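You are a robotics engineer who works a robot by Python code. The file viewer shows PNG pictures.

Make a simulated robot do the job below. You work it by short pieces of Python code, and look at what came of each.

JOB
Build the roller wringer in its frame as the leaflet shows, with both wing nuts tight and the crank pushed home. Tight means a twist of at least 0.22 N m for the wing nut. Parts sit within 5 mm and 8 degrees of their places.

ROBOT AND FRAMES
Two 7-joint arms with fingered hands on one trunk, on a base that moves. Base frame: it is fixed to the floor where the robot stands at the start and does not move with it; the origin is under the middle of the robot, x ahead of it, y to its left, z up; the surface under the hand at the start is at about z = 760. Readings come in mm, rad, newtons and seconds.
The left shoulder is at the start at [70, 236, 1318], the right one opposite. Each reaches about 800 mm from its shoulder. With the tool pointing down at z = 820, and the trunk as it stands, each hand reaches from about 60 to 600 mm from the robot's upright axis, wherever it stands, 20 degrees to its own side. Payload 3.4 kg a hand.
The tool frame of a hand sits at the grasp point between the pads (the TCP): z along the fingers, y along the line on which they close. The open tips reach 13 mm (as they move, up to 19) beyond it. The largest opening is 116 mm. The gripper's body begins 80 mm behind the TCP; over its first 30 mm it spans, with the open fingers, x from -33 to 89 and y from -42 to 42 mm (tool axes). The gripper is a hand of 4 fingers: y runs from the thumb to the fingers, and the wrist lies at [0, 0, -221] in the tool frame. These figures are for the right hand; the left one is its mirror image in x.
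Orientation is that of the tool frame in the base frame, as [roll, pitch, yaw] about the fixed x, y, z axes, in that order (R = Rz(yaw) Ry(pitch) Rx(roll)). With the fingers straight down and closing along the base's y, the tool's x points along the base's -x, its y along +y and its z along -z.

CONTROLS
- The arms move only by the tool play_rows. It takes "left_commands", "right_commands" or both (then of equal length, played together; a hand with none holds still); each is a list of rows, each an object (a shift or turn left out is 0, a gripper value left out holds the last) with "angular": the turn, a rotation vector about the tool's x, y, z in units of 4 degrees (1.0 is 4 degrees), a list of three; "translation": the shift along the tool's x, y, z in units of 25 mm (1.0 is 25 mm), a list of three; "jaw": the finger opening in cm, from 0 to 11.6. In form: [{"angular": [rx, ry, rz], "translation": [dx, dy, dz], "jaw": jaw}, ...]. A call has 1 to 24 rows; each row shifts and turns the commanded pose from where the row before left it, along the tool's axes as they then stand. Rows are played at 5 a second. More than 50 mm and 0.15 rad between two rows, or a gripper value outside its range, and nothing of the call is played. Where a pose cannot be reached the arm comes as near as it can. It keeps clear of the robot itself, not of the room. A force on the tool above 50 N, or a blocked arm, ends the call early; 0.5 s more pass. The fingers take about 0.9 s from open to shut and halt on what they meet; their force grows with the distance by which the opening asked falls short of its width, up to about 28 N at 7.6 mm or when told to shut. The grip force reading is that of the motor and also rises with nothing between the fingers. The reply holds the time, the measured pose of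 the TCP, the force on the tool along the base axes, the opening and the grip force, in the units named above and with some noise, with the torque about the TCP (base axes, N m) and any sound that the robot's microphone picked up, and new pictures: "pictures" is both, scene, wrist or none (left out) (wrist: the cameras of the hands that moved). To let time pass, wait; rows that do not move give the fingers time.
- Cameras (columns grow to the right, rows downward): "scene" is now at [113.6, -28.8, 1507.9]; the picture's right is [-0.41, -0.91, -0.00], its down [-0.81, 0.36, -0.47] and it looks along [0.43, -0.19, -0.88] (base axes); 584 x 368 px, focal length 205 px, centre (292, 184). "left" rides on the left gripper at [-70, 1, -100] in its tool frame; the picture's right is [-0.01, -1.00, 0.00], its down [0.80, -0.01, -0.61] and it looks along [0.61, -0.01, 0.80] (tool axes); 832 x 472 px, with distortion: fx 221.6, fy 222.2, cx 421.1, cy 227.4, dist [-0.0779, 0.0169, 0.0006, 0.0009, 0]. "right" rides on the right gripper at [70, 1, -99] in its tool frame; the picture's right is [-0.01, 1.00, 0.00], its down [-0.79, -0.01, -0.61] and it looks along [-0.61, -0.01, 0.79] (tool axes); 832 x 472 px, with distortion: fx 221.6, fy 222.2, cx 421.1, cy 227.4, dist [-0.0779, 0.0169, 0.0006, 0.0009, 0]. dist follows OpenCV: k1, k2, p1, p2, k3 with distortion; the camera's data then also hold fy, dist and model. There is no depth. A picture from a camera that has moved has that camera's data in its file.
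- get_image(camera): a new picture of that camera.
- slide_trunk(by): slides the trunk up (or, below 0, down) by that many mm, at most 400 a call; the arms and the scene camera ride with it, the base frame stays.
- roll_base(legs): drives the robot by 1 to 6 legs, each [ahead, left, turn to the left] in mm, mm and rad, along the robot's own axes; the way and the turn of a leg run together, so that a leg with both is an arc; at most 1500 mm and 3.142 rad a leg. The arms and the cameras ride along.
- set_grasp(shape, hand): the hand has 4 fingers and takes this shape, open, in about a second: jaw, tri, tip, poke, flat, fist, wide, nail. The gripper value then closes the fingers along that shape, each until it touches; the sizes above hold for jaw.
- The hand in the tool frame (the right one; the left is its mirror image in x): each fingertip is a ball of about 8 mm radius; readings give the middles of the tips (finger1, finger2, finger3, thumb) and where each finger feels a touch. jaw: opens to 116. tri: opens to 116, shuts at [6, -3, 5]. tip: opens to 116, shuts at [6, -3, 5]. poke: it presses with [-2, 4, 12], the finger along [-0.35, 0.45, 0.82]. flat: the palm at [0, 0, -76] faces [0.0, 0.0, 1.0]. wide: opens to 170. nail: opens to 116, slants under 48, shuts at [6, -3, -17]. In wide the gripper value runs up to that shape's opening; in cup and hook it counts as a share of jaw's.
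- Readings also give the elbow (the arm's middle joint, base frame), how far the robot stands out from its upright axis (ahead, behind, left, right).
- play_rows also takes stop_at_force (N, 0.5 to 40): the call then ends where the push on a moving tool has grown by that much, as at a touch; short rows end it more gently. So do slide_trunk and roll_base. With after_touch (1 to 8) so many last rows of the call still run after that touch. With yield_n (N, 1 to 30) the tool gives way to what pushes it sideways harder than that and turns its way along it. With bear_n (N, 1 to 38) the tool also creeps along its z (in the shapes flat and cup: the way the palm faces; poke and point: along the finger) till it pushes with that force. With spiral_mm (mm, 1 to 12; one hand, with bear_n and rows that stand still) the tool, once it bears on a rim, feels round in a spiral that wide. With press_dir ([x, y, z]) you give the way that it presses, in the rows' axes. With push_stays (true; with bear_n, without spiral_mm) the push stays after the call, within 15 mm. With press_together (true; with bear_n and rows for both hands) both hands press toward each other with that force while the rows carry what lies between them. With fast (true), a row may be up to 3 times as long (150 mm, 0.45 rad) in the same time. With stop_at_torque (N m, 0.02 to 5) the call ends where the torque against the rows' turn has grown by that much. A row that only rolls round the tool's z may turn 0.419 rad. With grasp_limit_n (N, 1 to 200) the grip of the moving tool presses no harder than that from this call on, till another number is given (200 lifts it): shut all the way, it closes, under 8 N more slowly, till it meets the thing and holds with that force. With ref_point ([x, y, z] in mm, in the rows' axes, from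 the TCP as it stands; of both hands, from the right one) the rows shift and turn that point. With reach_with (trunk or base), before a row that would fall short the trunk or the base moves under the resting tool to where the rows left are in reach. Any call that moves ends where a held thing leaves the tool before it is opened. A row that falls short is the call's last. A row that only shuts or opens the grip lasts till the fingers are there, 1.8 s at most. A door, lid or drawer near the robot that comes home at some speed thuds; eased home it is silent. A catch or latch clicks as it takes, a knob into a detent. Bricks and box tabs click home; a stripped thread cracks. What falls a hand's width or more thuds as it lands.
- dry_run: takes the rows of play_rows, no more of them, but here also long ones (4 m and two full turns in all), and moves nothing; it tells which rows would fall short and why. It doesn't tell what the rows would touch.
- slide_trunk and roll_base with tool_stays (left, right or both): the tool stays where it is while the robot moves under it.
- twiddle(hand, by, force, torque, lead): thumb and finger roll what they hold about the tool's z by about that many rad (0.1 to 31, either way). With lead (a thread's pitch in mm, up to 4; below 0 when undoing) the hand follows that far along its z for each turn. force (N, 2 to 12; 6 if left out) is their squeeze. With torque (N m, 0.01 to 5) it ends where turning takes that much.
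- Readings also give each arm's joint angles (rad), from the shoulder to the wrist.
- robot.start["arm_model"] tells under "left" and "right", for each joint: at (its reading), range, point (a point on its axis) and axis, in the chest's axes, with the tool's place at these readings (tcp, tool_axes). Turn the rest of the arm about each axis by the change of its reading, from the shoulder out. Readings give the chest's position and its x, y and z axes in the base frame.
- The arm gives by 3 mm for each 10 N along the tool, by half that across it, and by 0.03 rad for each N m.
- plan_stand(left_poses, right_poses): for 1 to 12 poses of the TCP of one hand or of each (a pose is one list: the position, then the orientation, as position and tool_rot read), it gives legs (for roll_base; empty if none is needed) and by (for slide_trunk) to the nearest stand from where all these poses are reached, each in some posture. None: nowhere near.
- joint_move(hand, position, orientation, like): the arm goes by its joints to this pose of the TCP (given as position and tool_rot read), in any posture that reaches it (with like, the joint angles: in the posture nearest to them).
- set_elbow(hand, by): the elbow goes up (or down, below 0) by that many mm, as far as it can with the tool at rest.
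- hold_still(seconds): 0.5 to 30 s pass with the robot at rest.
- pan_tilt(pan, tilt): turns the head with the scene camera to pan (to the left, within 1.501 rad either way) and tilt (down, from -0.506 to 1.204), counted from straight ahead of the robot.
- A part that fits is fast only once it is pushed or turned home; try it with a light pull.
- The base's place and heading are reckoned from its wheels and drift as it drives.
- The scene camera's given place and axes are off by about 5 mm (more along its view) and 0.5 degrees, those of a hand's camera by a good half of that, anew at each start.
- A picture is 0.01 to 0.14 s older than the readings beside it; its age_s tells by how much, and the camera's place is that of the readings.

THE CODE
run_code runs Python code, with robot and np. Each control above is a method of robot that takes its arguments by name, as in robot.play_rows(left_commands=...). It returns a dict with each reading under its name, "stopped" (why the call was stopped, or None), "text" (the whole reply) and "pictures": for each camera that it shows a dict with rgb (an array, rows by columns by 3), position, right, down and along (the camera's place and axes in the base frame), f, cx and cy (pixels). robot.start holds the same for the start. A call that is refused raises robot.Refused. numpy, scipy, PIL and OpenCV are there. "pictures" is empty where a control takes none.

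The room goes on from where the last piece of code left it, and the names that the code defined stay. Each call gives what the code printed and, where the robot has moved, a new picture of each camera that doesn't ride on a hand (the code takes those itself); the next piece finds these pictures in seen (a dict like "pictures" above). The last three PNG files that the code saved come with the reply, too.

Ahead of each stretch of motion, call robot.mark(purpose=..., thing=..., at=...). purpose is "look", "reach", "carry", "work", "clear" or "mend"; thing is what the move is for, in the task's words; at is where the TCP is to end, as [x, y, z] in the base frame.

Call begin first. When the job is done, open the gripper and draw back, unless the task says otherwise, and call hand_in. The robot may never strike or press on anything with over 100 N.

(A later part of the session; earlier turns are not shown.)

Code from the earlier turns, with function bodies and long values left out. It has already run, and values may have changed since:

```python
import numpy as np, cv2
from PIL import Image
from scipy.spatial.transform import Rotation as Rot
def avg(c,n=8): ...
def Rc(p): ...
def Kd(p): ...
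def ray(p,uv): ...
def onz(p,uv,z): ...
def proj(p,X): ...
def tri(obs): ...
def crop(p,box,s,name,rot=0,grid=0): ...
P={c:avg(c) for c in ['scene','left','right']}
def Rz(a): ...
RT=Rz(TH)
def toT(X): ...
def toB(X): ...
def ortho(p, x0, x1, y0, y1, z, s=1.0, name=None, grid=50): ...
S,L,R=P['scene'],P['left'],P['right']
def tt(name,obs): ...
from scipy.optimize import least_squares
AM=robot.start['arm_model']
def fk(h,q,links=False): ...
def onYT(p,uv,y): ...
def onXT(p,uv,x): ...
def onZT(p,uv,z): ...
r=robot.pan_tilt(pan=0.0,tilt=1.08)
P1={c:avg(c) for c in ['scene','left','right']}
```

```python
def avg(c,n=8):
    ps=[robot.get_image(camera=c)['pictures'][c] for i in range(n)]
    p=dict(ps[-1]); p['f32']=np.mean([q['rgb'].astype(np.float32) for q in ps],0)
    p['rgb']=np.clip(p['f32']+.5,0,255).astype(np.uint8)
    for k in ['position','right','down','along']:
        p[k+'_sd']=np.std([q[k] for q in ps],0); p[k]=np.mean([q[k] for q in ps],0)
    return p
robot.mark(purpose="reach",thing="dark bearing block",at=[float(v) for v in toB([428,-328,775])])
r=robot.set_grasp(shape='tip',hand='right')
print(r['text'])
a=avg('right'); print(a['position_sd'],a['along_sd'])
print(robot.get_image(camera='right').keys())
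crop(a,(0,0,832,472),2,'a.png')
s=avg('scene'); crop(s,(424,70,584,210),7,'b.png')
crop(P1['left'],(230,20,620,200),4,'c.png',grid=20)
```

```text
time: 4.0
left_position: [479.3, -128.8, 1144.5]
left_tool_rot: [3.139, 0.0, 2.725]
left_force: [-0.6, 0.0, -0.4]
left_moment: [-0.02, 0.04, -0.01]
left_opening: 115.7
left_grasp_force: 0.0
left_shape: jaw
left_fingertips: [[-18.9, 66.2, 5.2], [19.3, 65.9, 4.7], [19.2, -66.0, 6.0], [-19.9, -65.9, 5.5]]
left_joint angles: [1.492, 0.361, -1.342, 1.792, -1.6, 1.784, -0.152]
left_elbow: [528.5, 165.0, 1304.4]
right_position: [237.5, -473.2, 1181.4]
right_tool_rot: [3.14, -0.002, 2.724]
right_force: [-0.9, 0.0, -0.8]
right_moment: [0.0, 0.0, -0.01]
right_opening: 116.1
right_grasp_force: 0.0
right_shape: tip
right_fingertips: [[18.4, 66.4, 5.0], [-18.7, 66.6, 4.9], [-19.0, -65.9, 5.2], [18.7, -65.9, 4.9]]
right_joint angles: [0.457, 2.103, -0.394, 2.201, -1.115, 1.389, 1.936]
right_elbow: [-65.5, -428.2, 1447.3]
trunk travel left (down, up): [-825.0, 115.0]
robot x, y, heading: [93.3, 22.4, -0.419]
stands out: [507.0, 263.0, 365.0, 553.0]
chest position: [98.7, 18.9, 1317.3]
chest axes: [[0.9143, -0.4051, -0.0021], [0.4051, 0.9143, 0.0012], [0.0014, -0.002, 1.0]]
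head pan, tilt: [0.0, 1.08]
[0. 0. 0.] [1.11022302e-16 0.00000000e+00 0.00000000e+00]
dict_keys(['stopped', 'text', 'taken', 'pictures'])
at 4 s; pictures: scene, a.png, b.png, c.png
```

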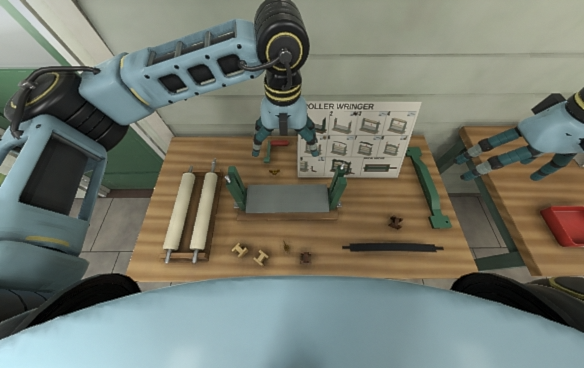

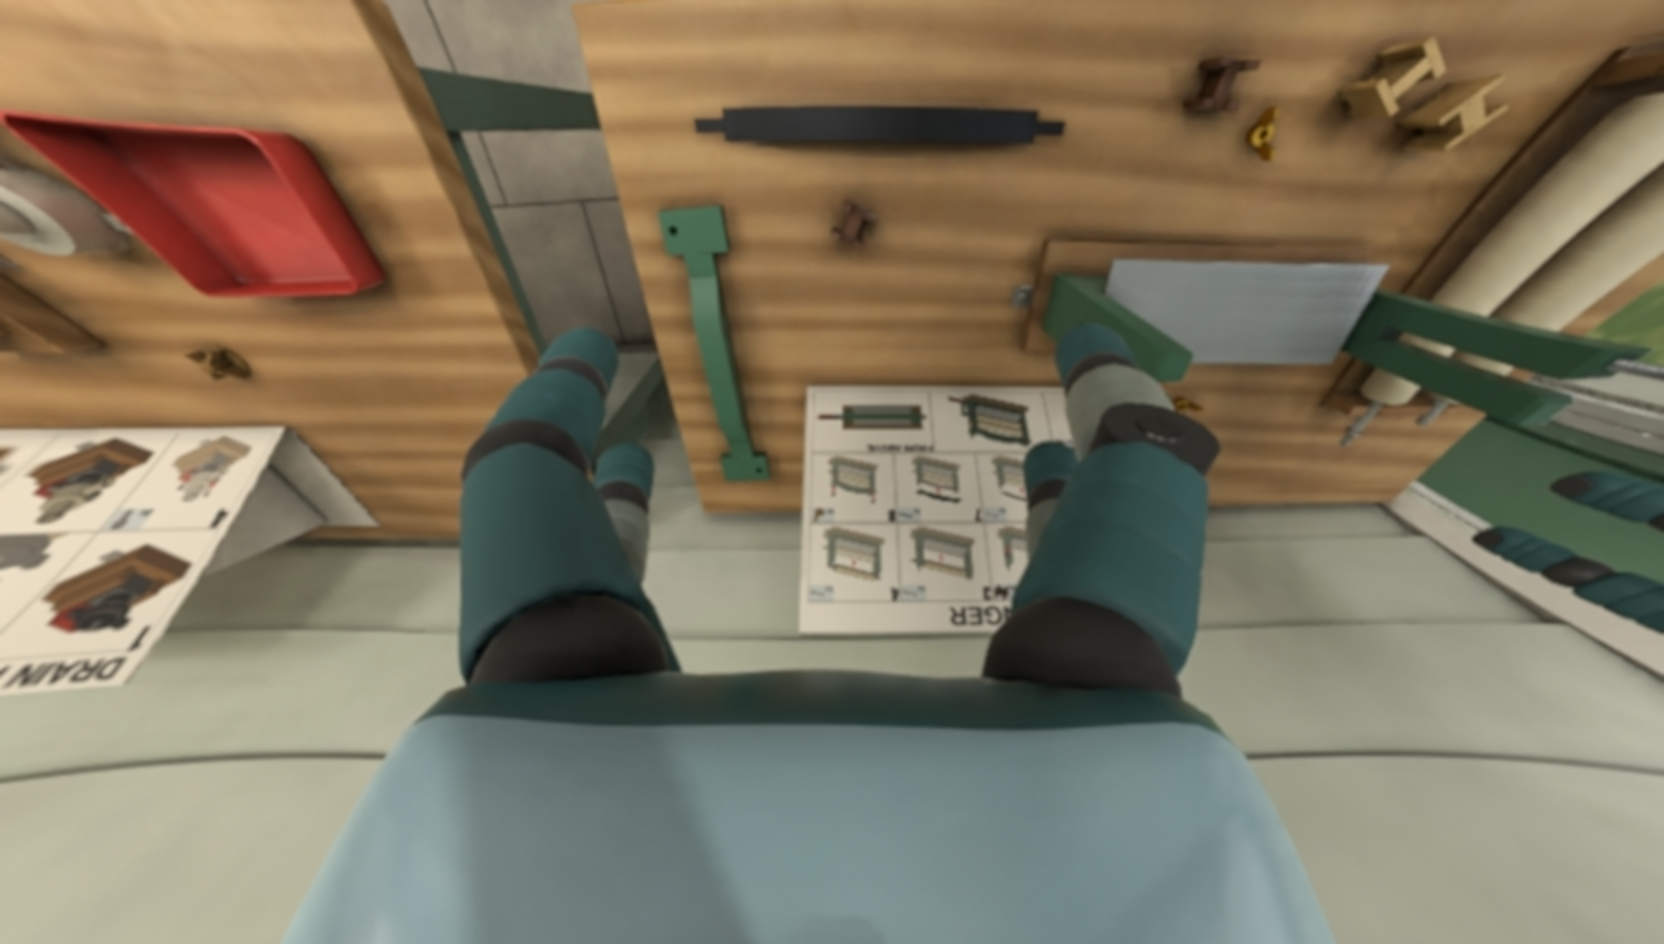

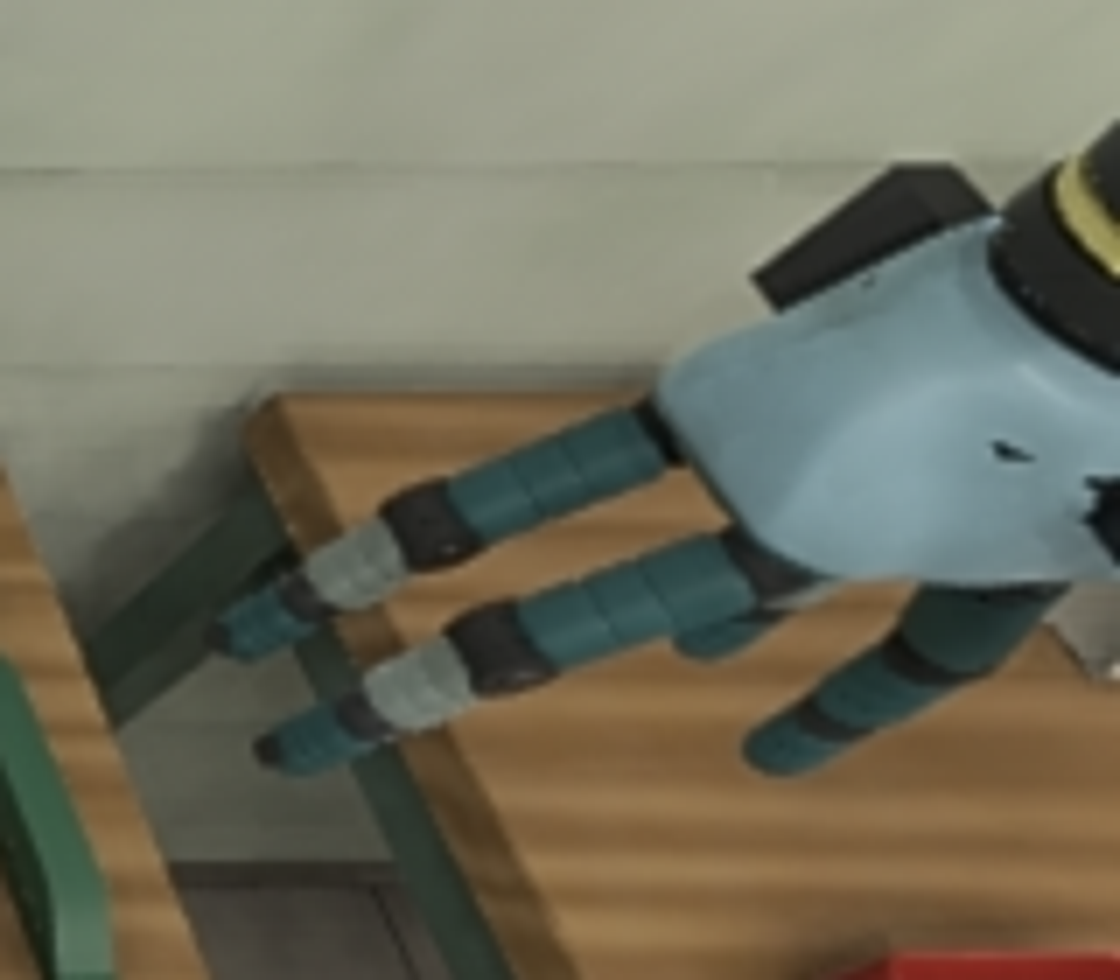

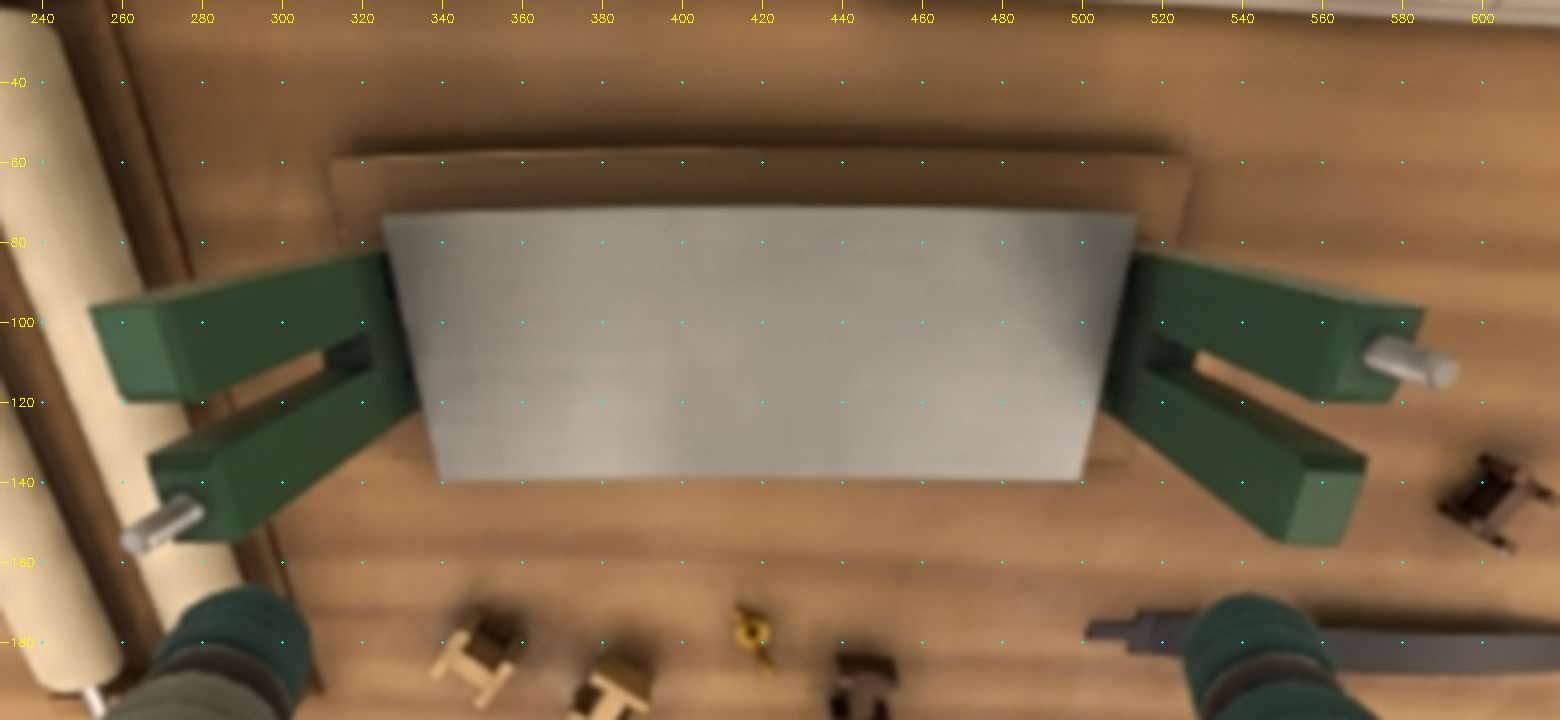

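```python
from scipy.spatial.transform import Slerp
ST={'r':r}
def upd(r): ST['r']=r; return r
def pose(h,r=None):
    r=r or ST['r']
    return toT(r[h+'_position']), RT.T@Rot.from_euler('xyz',r[h+'_tool_rot']).as_matrix()
def ori(yaw,tilt=0.,roll=0.):
    # T frame. yaw: degrees from default (tool y=+Y, x=-X, z=-Z); tilt>0: fingers point toward the yawed +X
    R0=np.diag([-1.,1,-1])
    return Rz(np.radians(yaw))@Rot.from_euler('x',np.radians(roll)).as_matrix()@Rot.from_euler('y',-np.radians(tilt)).as_matrix()@R0
def dense(wps,blend=40):
    ps=[np.array(w[0],float) for w in wps]; Rs=[w[1] for w in wps]
    n=len(ps); sl=Slerp(np.arange(n),Rot.from_matrix(np.array(Rs)))
    def at(u):
        i=min(int(u),n-2); f=u-i; return ps[i]*(1-f)+ps[i+1]*f
    out=[]; u0=0
    for i in range(1,n):
        if i<n-1:
            b=blend[i-1] if hasattr(blend,'__len__') else blend
            a=min(.5,b/max(np.linalg.norm(ps[i]-ps[i-1]),1e-6)); c=min(.5,b/max(np.linalg.norm(ps[i+1]-ps[i]),1e-6))
        else: a=c=0
        for u in np.linspace(u0,i-a,60): out.append((at(u),u))
        if i<n-1:
            A,B,C=at(i-a),ps[i],at(i+c)
            for t in np.linspace(0,1,40): out.append(((1-t)**2*A+2*t*(1-t)*B+t*t*C,(1-t)**2*(i-a)+2*t*(1-t)*i+t*t*(i+c)))
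            u0=i+c
    return np.array([o[0] for o in out]), sl, np.clip(np.array([o[1] for o in out]),0,n-1)
def sample(wps,v=42,w=0.13,blend=40,n=None,ramp=2.0):
    pp,sl,uu=dense(wps,blend); RR=sl(uu)
    dp=np.linalg.norm(np.diff(pp,axis=0),axis=1); dw=(RR[:-1].inv()*RR[1:]).magnitude()
    s=np.r_[0,np.cumsum(np.maximum(dp/v,dw/w)+1e-9)]; Ls=s[-1]
    N=n or max(1,int(np.ceil(Ls+min(ramp,Ls)-1e-6)))
    t=(np.arange(N)+.5); rp=min(ramp,N/2); vel=np.minimum(1,np.minimum(t,N-t)/rp); cs=np.cumsum(vel)/vel.sum()*Ls
    P_=np.stack([np.interp(cs,s,pp[:,k]) for k in range(3)],1); U=np.interp(cs,s,uu)
    return [(P_[i],sl(U[i]).as_matrix()) for i in range(N)]
def torows(p0,R0,seq,jaw=None):
    rows=[]
    for i,(p,R_) in enumerate(seq):
        row={'translation':[float(x) for x in R0.T@(p-p0)/25],'angular':[float(x) for x in np.degrees(Rot.from_matrix(R0.T@R_).as_rotvec())/4]}
        if jaw is not None:
            j=jaw[i] if hasattr(jaw,'__len__') else jaw
            if j is not None: row['jaw']=float(j)
        rows.append(row); p0,R0=p,R_
    return rows
def plan(h,wps,jaw=None,start=None,**kw):
    p0,R0=start or pose(h)
    seq=sample([(p0,R0)]+list(wps),**kw)
    if isinstance(jaw,tuple): jaw=list(np.linspace(jaw[0],jaw[1],len(seq)+1)[1:])
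    return torows(p0,R0,seq,jaw)
def show(r,hs=('left','right')):
    print('t',r.get('time'),'stopped:',r['stopped'])
    for h in hs:
        p,R_=pose(h,r)
        print(h,'pos',p.round(1),'z',R_[:,2].round(3),'y',R_[:,1].round(3),'F',toT(r[h+'_force']).round(1),'M',toT(r[h+'_moment']).round(2),'open',r[h+'_opening'],'grip',r[h+'_grasp_force'])
        print('  tips',r[h+'_fingertips'],'q',r[h+'_joint angles'],'elbow',toT(r[h+'_elbow']).round())
    std=('time','left_position','left_tool_rot','left_force','left_moment','left_opening','left_grasp_force','left_shape','left_fingertips','left_joint angles','left_elbow','right_position','right_tool_rot','right_force','right_moment','right_opening','right_grasp_force','right_shape','right_fingertips','right_joint angles','right_elbow','robot x, y, heading','stands out','chest position','chest axes','head pan, tilt')
    for l in r['text'].split('\n'):
        if l.split(':')[0] not in std: print('  |',l)
def play(h,rows,**kw):
    r=upd(robot.play_rows(**{h+'_commands':rows},**kw)); show(r,(h,)); return r
def dry(h,rows):
    r=robot.dry_run(**{h+'_commands':rows}); print(len(rows),'rows:',r['text']); return r
def mark(purpose,thing,at): robot.mark(purpose=purpose,thing=thing,at=[float(v) for v in toB(at)])
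print(pose('right'),ori(0))
B2=np.array([428,-328,775.])
Rg=ori(68,45); print(Rg)
pre=B2-Rg[:,2]*60+np.array([0,0,40])-Rg[:,0]*19
rows=plan('right',[(pre,Rg)],jaw=(11.6,6.4)); dry('right',rows)
Rp=ori(0,45)
def longrows(h,wps):
    p0,R0=pose(h); return torows(p0,R0,wps)
dry('right',longrows('right',[(pre,Rg),(B2-Rg[:,0]*19,Rg),(B2+[0,0,150],Rg),(np.array([506,-89,1030.]),Rp),(np.array([506,-89,880.]),Rp)]))
```

```text
(array([ 408.9385516 , -336.29414359, 1181.4       ]), array([[-9.99997982e-01,  1.93859510e-04, -1.99969242e-03],
       [ 1.90674067e-04,  9.99998713e-01,  1.59303424e-03],
       [ 1.99999867e-03,  1.59264973e-03, -9.99996732e-01]])) [[-1.  0.  0.]
 [ 0.  1.  0.]
 [ 0.  0. -1.]]
[[-0.26488686 -0.92718385  0.26488686]
 [-0.65561799  0.37460659  0.65561799]
 [-0.70710678  0.         -0.70710678]]
13 rows: every row is in reach
right fingertips at the last pose, as now bent (base frame): [[184.0, -451.0, 854.0], [203.0, -432.0, 881.0], [295.0, -527.0, 881.0], [276.0, -546.0, 855.0]]
5 rows: right hand would fall short: row 5 (row 5: joint 1, 2 at its end (1 is at the shoulder); short by 148.0 mm and 0.0 rad; another posture of the arm reaches the last pose; with reach_with the robot looks for a place from which the rows are in reach)
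right fingertips at the last pose, as now bent (base frame): [[444.0, -220.0, 864.0], [468.0, -231.0, 890.0], [415.0, -352.0, 890.0], [390.0, -341.0, 864.0]]
at 4 s; pictures: scene
```

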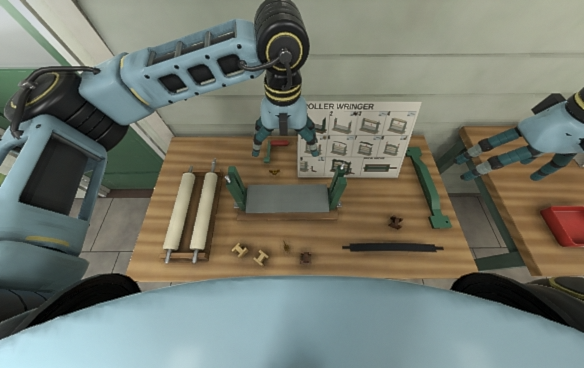

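```python
def chest(r=None):
    r=r or ST['r']; return toT(r['chest position']), RT.T@np.array(r['chest axes'],float)
print(chest())
def fkT(h,q,ch=None):
    c,Rc_=ch or chest(); p,R_,pts=fk(h,q,True); return c+Rc_@p,Rc_@R_,c+pts@Rc_.T
def ik(h,p,R_,q0,ch=None,wreg=1e-3,elbow=None,we=0.02):
    lo,hi=np.array(AM[h]['range']).T
    def f(q):
        pp,RR,pts=fkT(h,q,ch)
        e=[pp-p,200*Rot.from_matrix(RR.T@R_).as_rotvec(),wreg*(q-q0)*100]
        if elbow is not None: e.append(we*(pts[3]-elbow))
        return np.concatenate(e)
    s=least_squares(f,np.clip(q0,lo+1e-3,hi-1e-3),bounds=(lo,hi),max_nfev=80)
    return s.x,np.linalg.norm(s.fun[:6])
def postures(h,p,R_,n=25,ch=None,seed=0):
    lo,hi=np.array(AM[h]['range']).T; rg=np.random.default_rng(seed); out=[]
    for i in range(n):
        q,e=ik(h,p,R_,rg.uniform(lo,hi),ch)
        if e<1: out.append(q)
    out.sort(key=lambda q:fkT(h,q,ch)[2][3][2])
    for q in out: print('  ',q.round(2),'elbow',fkT(h,q,ch)[2][3].round(),'margin',np.minimum(q-lo,hi-q).min().round(2))
    return out
print(fkT('right',ST['r']['right_joint angles'])[0],pose('right')[0])
for nm,p,R_ in [('pick',B2-Rg[:,0]*19,Rg),('top',np.array([506,-89,1030.]),Rp),('bottom',np.array([506,-89,880.]),Rp)]:
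    print(nm); postures('right',p,R_,16)
```

```text
(array([  82.56432241,   57.28902744, 1317.3       ]), array([[ 6.71580767e-01, -7.40965434e-01, -2.40616920e-03],
       [ 7.40965434e-01,  6.71580767e-01,  2.45661877e-04],
       [ 1.40000000e-03, -2.00000000e-03,  1.00000000e+00]]))
[ 592.01736089   34.35745465 1184.12590882] [ 408.9385516  -336.29414359 1181.4       ]
pick
   [-0.25  0.92 -2.42  0.73  1.83  1.64 -1.5 ] elbow [ 411. -237. 1149.] margin 0.15
   [-0.91  0.36  0.84  0.73 -1.05  1.37 -0.87] elbow [ 264. -265. 1151.] margin 0.24
   [ 2.87  2.21  0.79  0.73  1.78  1.62 -1.5 ] elbow [ 411. -239. 1151.] margin 0.09
   [ 2.14  2.26  2.57  0.73  0.56  1.25 -1.34] elbow [ 355. -292. 1198.] margin 0.0
top
bottom
   [ 0.96  1.37 -2.57  2.3   2.73  1.55 -1.97] elbow [ 527. -196. 1260.] margin 0.0
   [ 2.97  1.69  1.76  2.3   2.65  1.48 -2.12] elbow [ 497. -234. 1260.] margin 0.0
   [ 2.97  1.68  1.76  2.3  -0.5  -1.48  1.02] elbow [ 497. -234. 1260.] margin 0.0
   [ 0.26  1.45 -1.83  2.3  -0.47 -1.5   1.06] elbow [ 506. -225. 1260.] margin 0.21
at 4 s; pictures: none, as the robot has not moved
```

```python
def chest(r=None):
    r=r or ST['r']; return toT(r['chest position']), RT.T@np.array(r['chest axes'],float).T
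print(fkT('right',ST['r']['right_joint angles'])[0],pose('right')[0])
for nm,p,R_ in [('pick',B2-Rg[:,0]*19,Rg),('top',np.array([506,-89,1030.]),Rp),('bottom',np.array([506,-89,880.]),Rp)]:
    print(nm); postures('right',p,R_,30)
```

```text
[ 407.35730384 -335.05165403 1181.73228636] [ 408.9385516  -336.29414359 1181.4       ]
pick
   [ 0.08  0.16  0.84  1.12 -2.41  1.7  -0.53] elbow [ 191. -243. 1054.] margin 0.31
   [-0.03  0.29  0.62  1.12 -2.15  1.59 -0.44] elbow [ 165. -270. 1059.] margin 0.42
   [-0.18  0.61  0.16  1.12  1.52 -1.29  2.8 ] elbow [ 139. -337. 1094.] margin 0.2
   [-0.19  0.73 -0.01  1.12 -1.42  1.18 -0.35] elbow [ 140. -359. 1111.] margin 0.83
   [ 0.75  0.02  1.89  1.12  2.63  1.77 -1.15] elbow [ 330. -210. 1112.] margin 0.24
   [-0.19  0.76 -0.06  1.12 -1.38  1.15 -0.35] elbow [ 141. -364. 1116.] margin 0.86
   [-0.18  0.79 -0.1   1.12 -1.33  1.12 -0.36] elbow [ 143. -369. 1120.] margin 0.88
   [-0.18  0.82 -0.16  1.12 -1.27  1.09 -0.37] elbow [ 145. -375. 1126.] margin 0.92
   [ 1.14  0.32  2.57  1.12  1.85  1.42 -1.42] elbow [ 371. -277. 1188.] margin 0.0
   [ 1.14  0.32  2.57  1.12  1.85  1.42 -1.42] elbow [ 371. -277. 1188.] margin 0.0
   [ 1.14  0.32  2.57  1.12  1.85  1.42 -1.42] elbow [ 371. -277. 1188.] margin 0.0
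   [ 1.14  0.32  2.57  1.12 -1.29 -1.42  1.72] elbow [ 371. -277. 1188.] margin 0.0
   [ 0.51  1.17 -1.52  1.12 -0.23  0.78 -0.77] elbow [ 216. -418. 1202.] margin 1.05
   [ 0.88  1.13 -2.09  1.12  0.15  0.78 -0.97] elbow [ 247. -414. 1218.] margin 0.48
   [ 1.09  1.05 -2.47  1.12 -2.68 -0.81  2.01] elbow [ 274. -405. 1228.] margin 0.09
top
   [-0.28  0.12 -0.4   2.44 -0.29 -1.41 -1.22] elbow [ 101. -199. 1048.] margin 0.08
   [-0.31  0.04 -0.38  2.44 -0.32 -1.38 -1.29] elbow [  93. -178. 1048.] margin 0.08
   [-0.01  0.58 -0.62  2.44 -0.11 -1.5  -0.75] elbow [ 171. -312. 1079.] margin 0.08
   [-0.46 -0.4  -0.29  2.44  2.72  1.22  1.43] elbow [  64.  -63. 1082.] margin 0.0
   [ 1.35  0.94 -1.92  2.44 -2.86  1.42 -2.97] elbow [ 327. -382. 1268.] margin 0.0
   [-1.15  2.57  0.62  2.44  0.42 -1.23  0.68] elbow [ 377. -312. 1393.] margin 0.0
   [-1.15  2.57  0.62  2.44  0.42 -1.23  0.68] elbow [ 377. -312. 1393.] margin 0.0
   [-1.15  2.57  0.62  2.44  0.42 -1.23  0.68] elbow [ 377. -312. 1393.] margin 0.0
   [-1.15  2.57  0.62  2.44 -2.72  1.23 -2.46] elbow [ 377. -312. 1393.] margin 0.0
bottom
   [-0.34  0.29 -0.47  2.02 -0.37 -0.94 -0.88] elbow [  87. -242. 1058.] margin 0.49
   [-0.44  0.04 -0.31  2.02 -0.37 -0.85 -1.18] elbow [  59. -180. 1058.] margin 0.44
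   [-0.52 -0.4  -0.08  2.02 -0.27 -0.72 -1.73] elbow [  49.  -68. 1086.] margin 0.0
   [ 0.23  0.77 -1.15  2.02 -0.26 -1.14 -0.2 ] elbow [ 211. -350. 1112.] margin 0.49
at 4 s; pictures: none, as the robot has not moved
```

```python
def jpath(h,q0,q1,n=8):
    for t in np.linspace(0,1,n+1):
        p,R_,pts=fkT(h,(1-t)*np.array(q0)+t*np.array(q1)); print('  ',p.round(),'z',R_[:,2].round(2),'wrist',pts[5].round(),'elbow',pts[3].round())
def jmove(h,p,R_,like):
    r=upd(robot.joint_move(hand=h,position=[float(v) for v in toB(p)],orientation=[float(v) for v in Rot.from_matrix(RT@R_).as_euler('xyz')],like=[float(v) for v in like])); show(r,(h,)); return r
Rg=ori(68,55); Rp=ori(0,55)
off=np.array([19,0,5.])
pre=B2+np.array([0,0,95])-np.array([.37,.93,0])*25-Rg@off
qp,e=ik('right',pre,Rg,np.array([-0.1,0.8,-0.2,1.3,-1.3,1.1,-0.35])); print(pre,qp.round(2),e)
jpath('right',ST['r']['right_joint angles'],qp)
qg,e=ik('right',B2-Rg@off,Rg,qp); print(qg.round(2),e)
for nm,p,R_ in [('Rtop',np.array([506,-89,1012.]),Rp),('Rbot',np.array([506,-89,870.]),Rp),('pick1',np.array([302,15,775.]),ori(90,55)),('Ltop',np.array([506,238,1040.]),Rp),('Lbot',np.array([506,238,870.]),Rp)]:
    print(nm); postures('right',p-R_@off,R_,20)
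ortho(P1['right'],380,480,-380,-280,770,8,'a.png',grid=10)
ortho(P1['left'],380,480,-380,-280,770,8,'b.png',grid=10)
```

```text
[ 421.298146   -344.94311734  888.43177102] [-0.42  0.92  0.16  1.29 -1.08  1.3  -0.35] 4.764286660850308e-05
   [ 407. -335. 1182.] z [ 0.  0. -1.] wrist [ 407. -335. 1403.] elbow [ 117. -418. 1445.]
   [ 438. -322. 1164.] z [ 0.01  0.13 -0.99] wrist [ 435. -351. 1383.] elbow [ 143. -434. 1415.]
   [ 463. -312. 1142.] z [ 0.02  0.27 -0.96] wrist [ 458. -372. 1355.] elbow [ 163. -445. 1380.]
   [ 482. -306. 1115.] z [ 0.03  0.41 -0.91] wrist [ 475. -396. 1317.] elbow [ 175. -450. 1340.]
   [ 494. -306. 1082.] z [ 0.06  0.53 -0.85] wrist [ 481. -423. 1270.] elbow [ 179. -450. 1299.]
   [ 496. -311. 1043.] z [ 0.1   0.63 -0.77] wrist [ 475. -451. 1214.] elbow [ 173. -445. 1258.]
   [ 487. -321.  997.] z [ 0.15  0.71 -0.69] wrist [ 453. -477. 1150.] elbow [ 159. -434. 1220.]
   [ 463. -333.  944.] z [ 0.23  0.75 -0.62] wrist [ 413. -499. 1082.] elbow [ 138. -418. 1186.]
   [ 421. -345.  888.] z [ 0.31  0.76 -0.57] wrist [ 353. -513. 1015.] elbow [ 110. -398. 1158.]
[-0.07  0.72 -0.06  0.86 -1.23  1.32 -0.57] 0.00013719715681246927
Rtop
   [-0.43  0.07 -0.38  2.43 -0.41 -1.09 -1.23] elbow [  60. -186. 1058.] margin 0.09
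   [-0.5  -0.13 -0.33  2.43  2.74  1.01  1.7 ] elbow [  43. -132. 1068.] margin 0.09
   [-0.59 -0.4  -0.28  2.43 -0.37 -0.91 -1.73] elbow [  34.  -63. 1096.] margin 0.0
   [ 0.18  0.83 -0.92  2.43 -0.26 -1.38 -0.39] elbow [ 202. -363. 1122.] margin 0.09
Rbot
   [-0.52 -0.06 -0.25  1.99  2.66  0.56  1.95] elbow [  38. -154. 1067.] margin 0.21
   [-0.54 -0.16 -0.19  1.99 -0.42 -0.52 -1.35] elbow [  34. -129. 1072.] margin 0.24
   [2.97 2.57 2.39 1.99 2.54 0.92 2.78] elbow [ 129. -310. 1077.] margin 0.0
   [2.97 2.57 2.39 1.99 2.54 0.92 2.78] elbow [ 129. -310. 1077.] margin 0.0
   [2.97 2.57 2.39 1.99 2.54 0.92 2.78] elbow [ 129. -310. 1077.] margin 0.0
   [-0.58 -0.4  -0.07  1.99 -0.18 -0.46 -1.81] elbow [  37.  -69. 1091.] margin 0.0
   [ 0.37  0.81 -1.38  1.99 -0.49 -1.16  0.06] elbow [ 230. -355. 1124.] margin 0.52
   [ 0.88  0.77 -1.95  1.99  2.79  1.29 -2.76] elbow [ 308. -349. 1173.] margin 0.07
   [ 1.17  0.64 -2.28  1.99 -0.23 -1.36  0.61] elbow [ 356. -323. 1209.] margin 0.29
pick1
   [-0.49  0.27 -0.28  1.7  -1.95  1.07 -0.19] elbow [  50. -244. 1070.] margin 0.66
   [-0.38  0.51 -0.52  1.7  -1.77  0.85 -0.11] elbow [  82. -298. 1080.] margin 0.77
   [ 2.97  2.43  2.29  1.7  -1.56  0.61 -0.07] elbow [ 130. -340. 1096.] margin 0.0
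   [ 0.04  0.81 -1.15  1.69 -1.36  0.45 -0.11] elbow [ 170. -358. 1111.] margin 0.82
   [ 0.14  0.84 -1.28  1.69 -1.26  0.38 -0.15] elbow [ 186. -362. 1117.] margin 0.82
   [ 0.37  0.86 -1.57  1.69 -0.93  0.26 -0.36] elbow [ 222. -366. 1131.] margin 0.82
   [ 0.48  0.85 -1.72  1.7  -0.65  0.21 -0.56] elbow [ 240. -365. 1137.] margin 0.82
Ltop
   [ 0.42 -0.4  -1.22  1.44 -0.64 -1.61 -0.43] elbow [ 257.  -45. 1101.] margin 0.0
   [ 0.42 -0.4  -1.22  1.44 -0.64 -1.61 -0.43] elbow [ 257.  -45. 1101.] margin 0.0
   [ 0.53 -0.37 -1.29  1.44 -0.51 -1.66 -0.35] elbow [ 281.  -53. 1110.] margin 0.03
   [ 1.12 -0.32 -1.69  1.44  0.2  -1.74  0.15] elbow [ 373.  -63. 1204.] margin 0.08
   [ 1.37 -0.37 -1.86  1.44 -2.65  1.67 -2.79] elbow [ 388.  -52. 1260.] margin 0.03
   [ 1.4  -0.38 -1.88  1.44 -2.61  1.65 -2.76] elbow [ 388.  -50. 1267.] margin 0.02
   [ 1.41 -0.38 -1.89  1.44 -2.59  1.65 -2.75] elbow [ 389.  -49. 1270.] margin 0.02
   [ 1.46 -0.4  -1.92  1.44 -2.53  1.62 -2.71] elbow [ 389.  -45. 1282.] margin 0.0
   [ 1.47 -0.4  -1.92  1.44  0.61 -1.62  0.43] elbow [ 389.  -45. 1282.] margin 0.0
   [ 1.47 -0.4  -1.92  1.44  0.61 -1.62  0.43] elbow [ 389.  -45. 1282.] margin 0.0
Lbot
   [ 0.42 -0.4  -1.4   0.9  -0.63 -1.27  0.02] elbow [ 252.  -44. 1100.] margin 0.0
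   [ 0.42 -0.4  -1.4   0.9  -0.63 -1.27  0.02] elbow [ 252.  -44. 1100.] margin 0.0
   [ 0.42 -0.4  -1.4   0.9  -0.63 -1.27  0.02] elbow [ 252.  -44. 1100.] margin 0.0
   [ 0.49 -0.39 -1.5   0.9  -0.52 -1.3   0.08] elbow [ 265.  -46. 1105.] margin 0.01
   [ 0.57 -0.39 -1.61  0.9   2.76  1.33 -3.  ] elbow [ 280.  -46. 1114.] margin 0.0
   [ 0.63 -0.4  -1.7   0.9   2.86  1.35 -2.95] elbow [ 290.  -45. 1121.] margin 0.0
   [ 0.66 -0.4  -1.74  0.9  -0.23 -1.35  0.21] elbow [ 294.  -44. 1125.] margin 0.0
at 4 s; pictures: a.png, b.png
```

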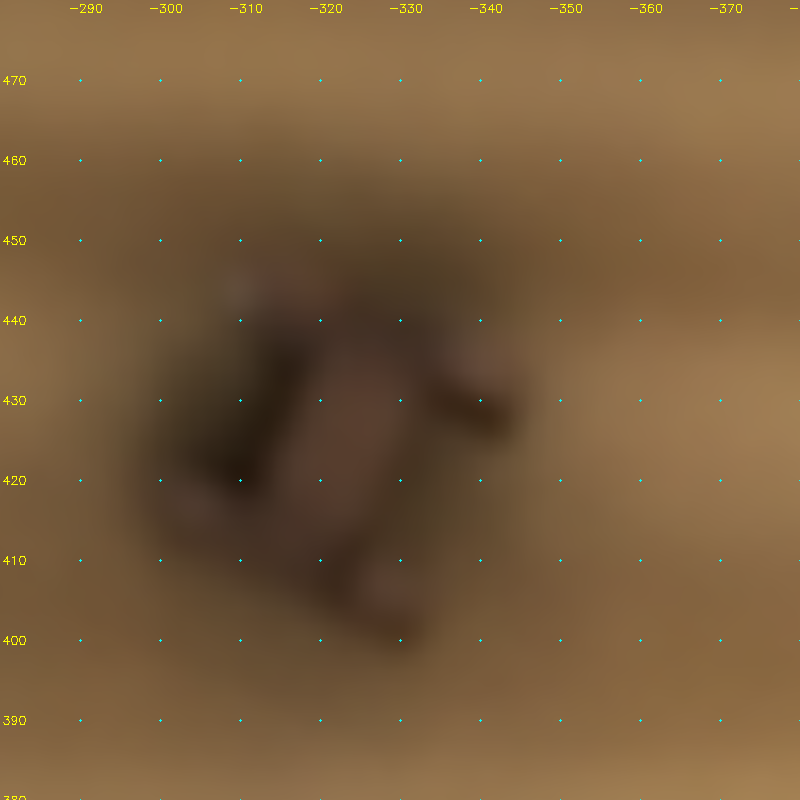

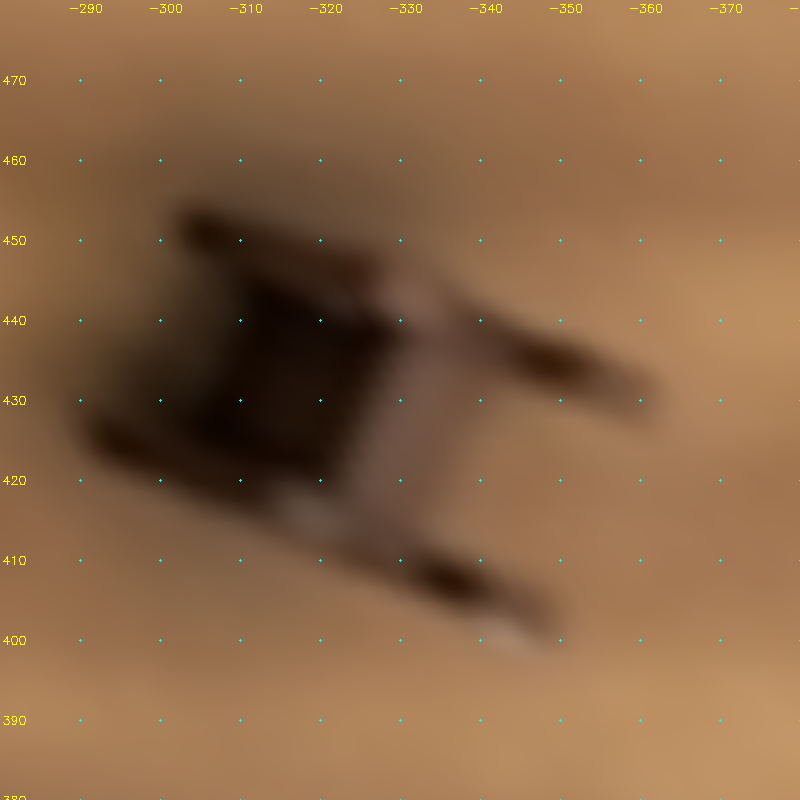

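```python
B2=np.array([426,-323,773.]); Rg=ori(70,55)
pre=B2+np.array([0,0,95])-np.array([.34,.94,0])*25-Rg@off
qp,e=ik('right',pre,Rg,np.array([-0.3,0.8,0.,1.3,-1.2,1.3,-0.35])); print(qp.round(2))
mark('reach','dark bearing block',B2-Rg@off)
r=jmove('right',pre,Rg,qp)
A1=avg('right'); crop(A1,(0,0,832,472),2,'a.png',180)
a=avg('left'); crop(a,(560,40,832,260),5,'b.png')
```

```text
[-0.39  0.89  0.17  1.28 -1.13  1.34 -0.36]
t 7.1 stopped: None
right pos [ 420.3 -341.3  887.3] z [ 0.281  0.77  -0.574] y [-0.939  0.344  0.001] F [-0.  -0.2 -0.4] M [-0.02  0.01  0.03] open 116.1 grip 0.1
  tips [[18.4, 66.4, 5.0], [-18.7, 66.6, 4.9], [-19.0, -65.9, 5.2], [18.7, -65.9, 4.9]] q [-0.403, 0.915, 0.148, 1.288, -1.098, 1.319, -0.367] elbow [ 113. -395. 1159.]
  | trunk travel left (down, up): [-825.0, 115.0]
at 7 s; pictures: scene, a.png, b.png
```

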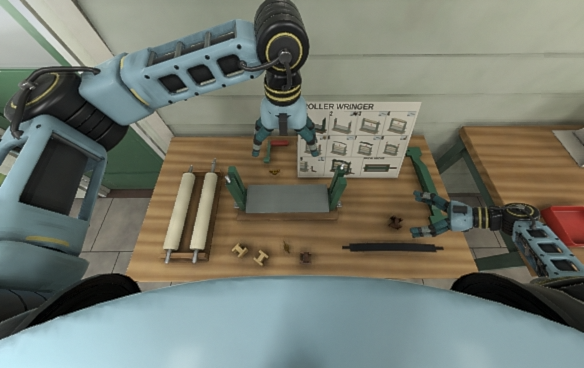

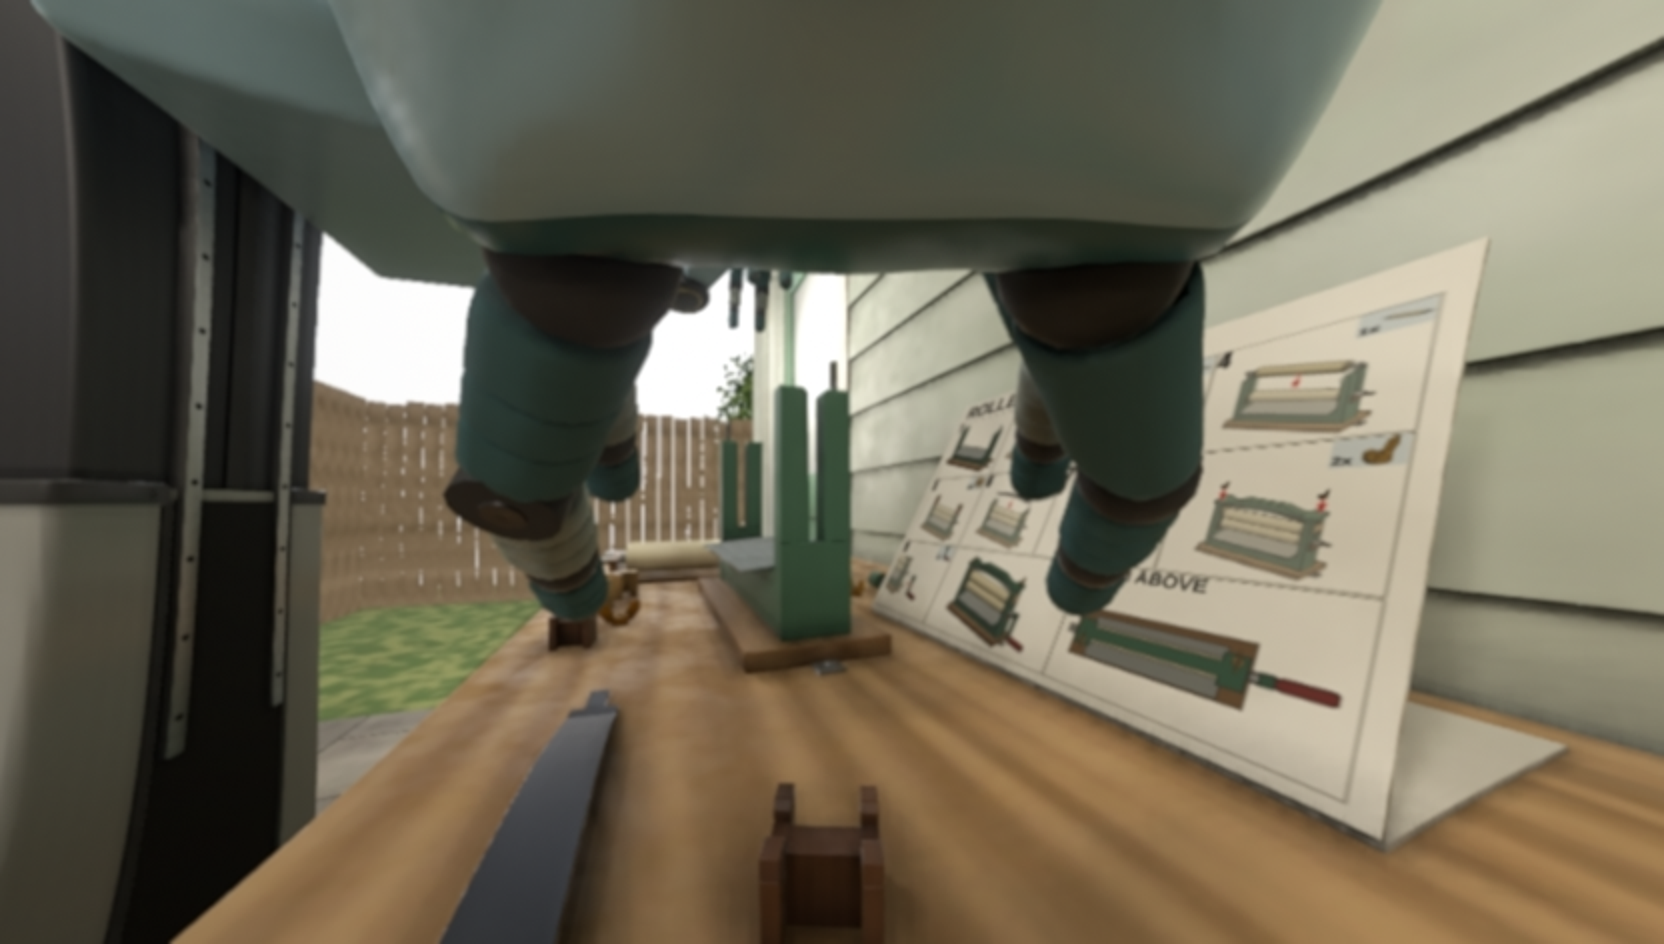

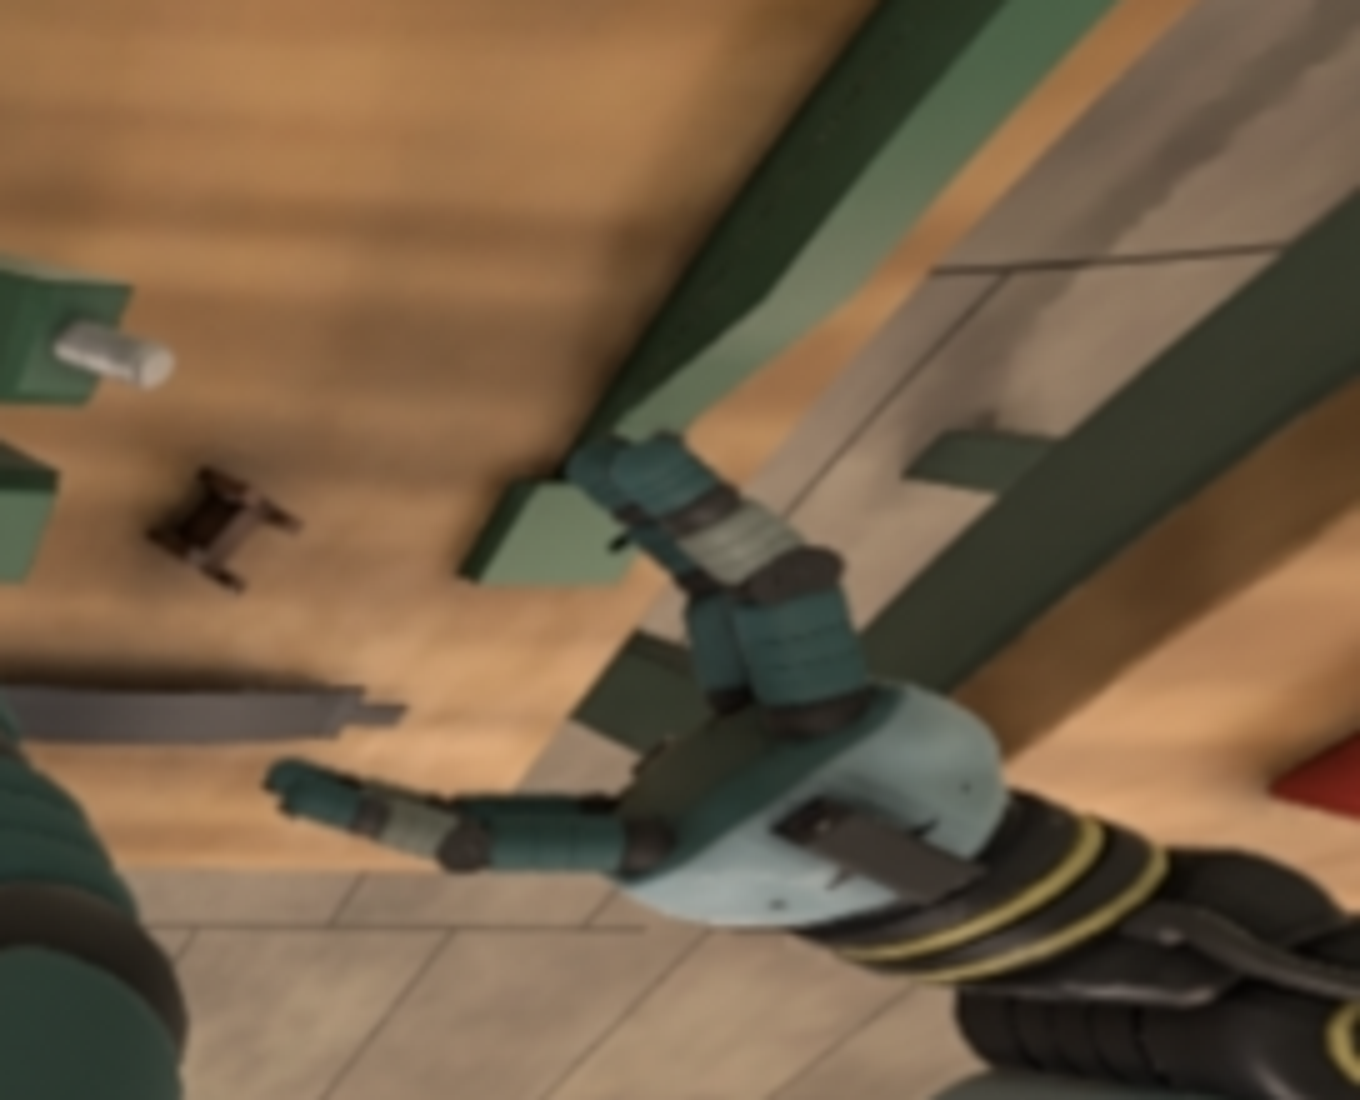

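```python
def cropr(p,box,s,name,grid=10):
    # crop shown turned by 180 deg, labels in true pixel coordinates
    im=Image.fromarray(p['rgb']).crop(box); im=im.resize((im.width*s,im.height*s),Image.BICUBIC).rotate(180)
    a=np.array(im); H,W=a.shape[:2]
    for u in range((box[0]//grid+1)*grid,box[2],grid):
        x=W-1-int((u-box[0]+.5)*s); cv2.putText(a,str(u),(x-12,14),0,.4,(255,255,0),1)
        for v in range((box[1]//grid+1)*grid,box[3],grid):
            y=H-1-int((v-box[1]+.5)*s); cv2.circle(a,(x,y),1,(0,255,255),-1)
    for v in range((box[1]//grid+1)*grid,box[3],grid):
        y=H-1-int((v-box[1]+.5)*s); cv2.putText(a,str(v),(2,y+4),0,.4,(255,255,0),1)
    Image.fromarray(a).save(name)
cropr(A1,(375,0,470,90),10,'a.png')
cropr(A1,(370,125,490,300),6,'b.png')
crop(A1,(80,90,400,320),5,'c.png',180)
```

```text
at 7 s; pictures: a.png, b.png, c.png
```

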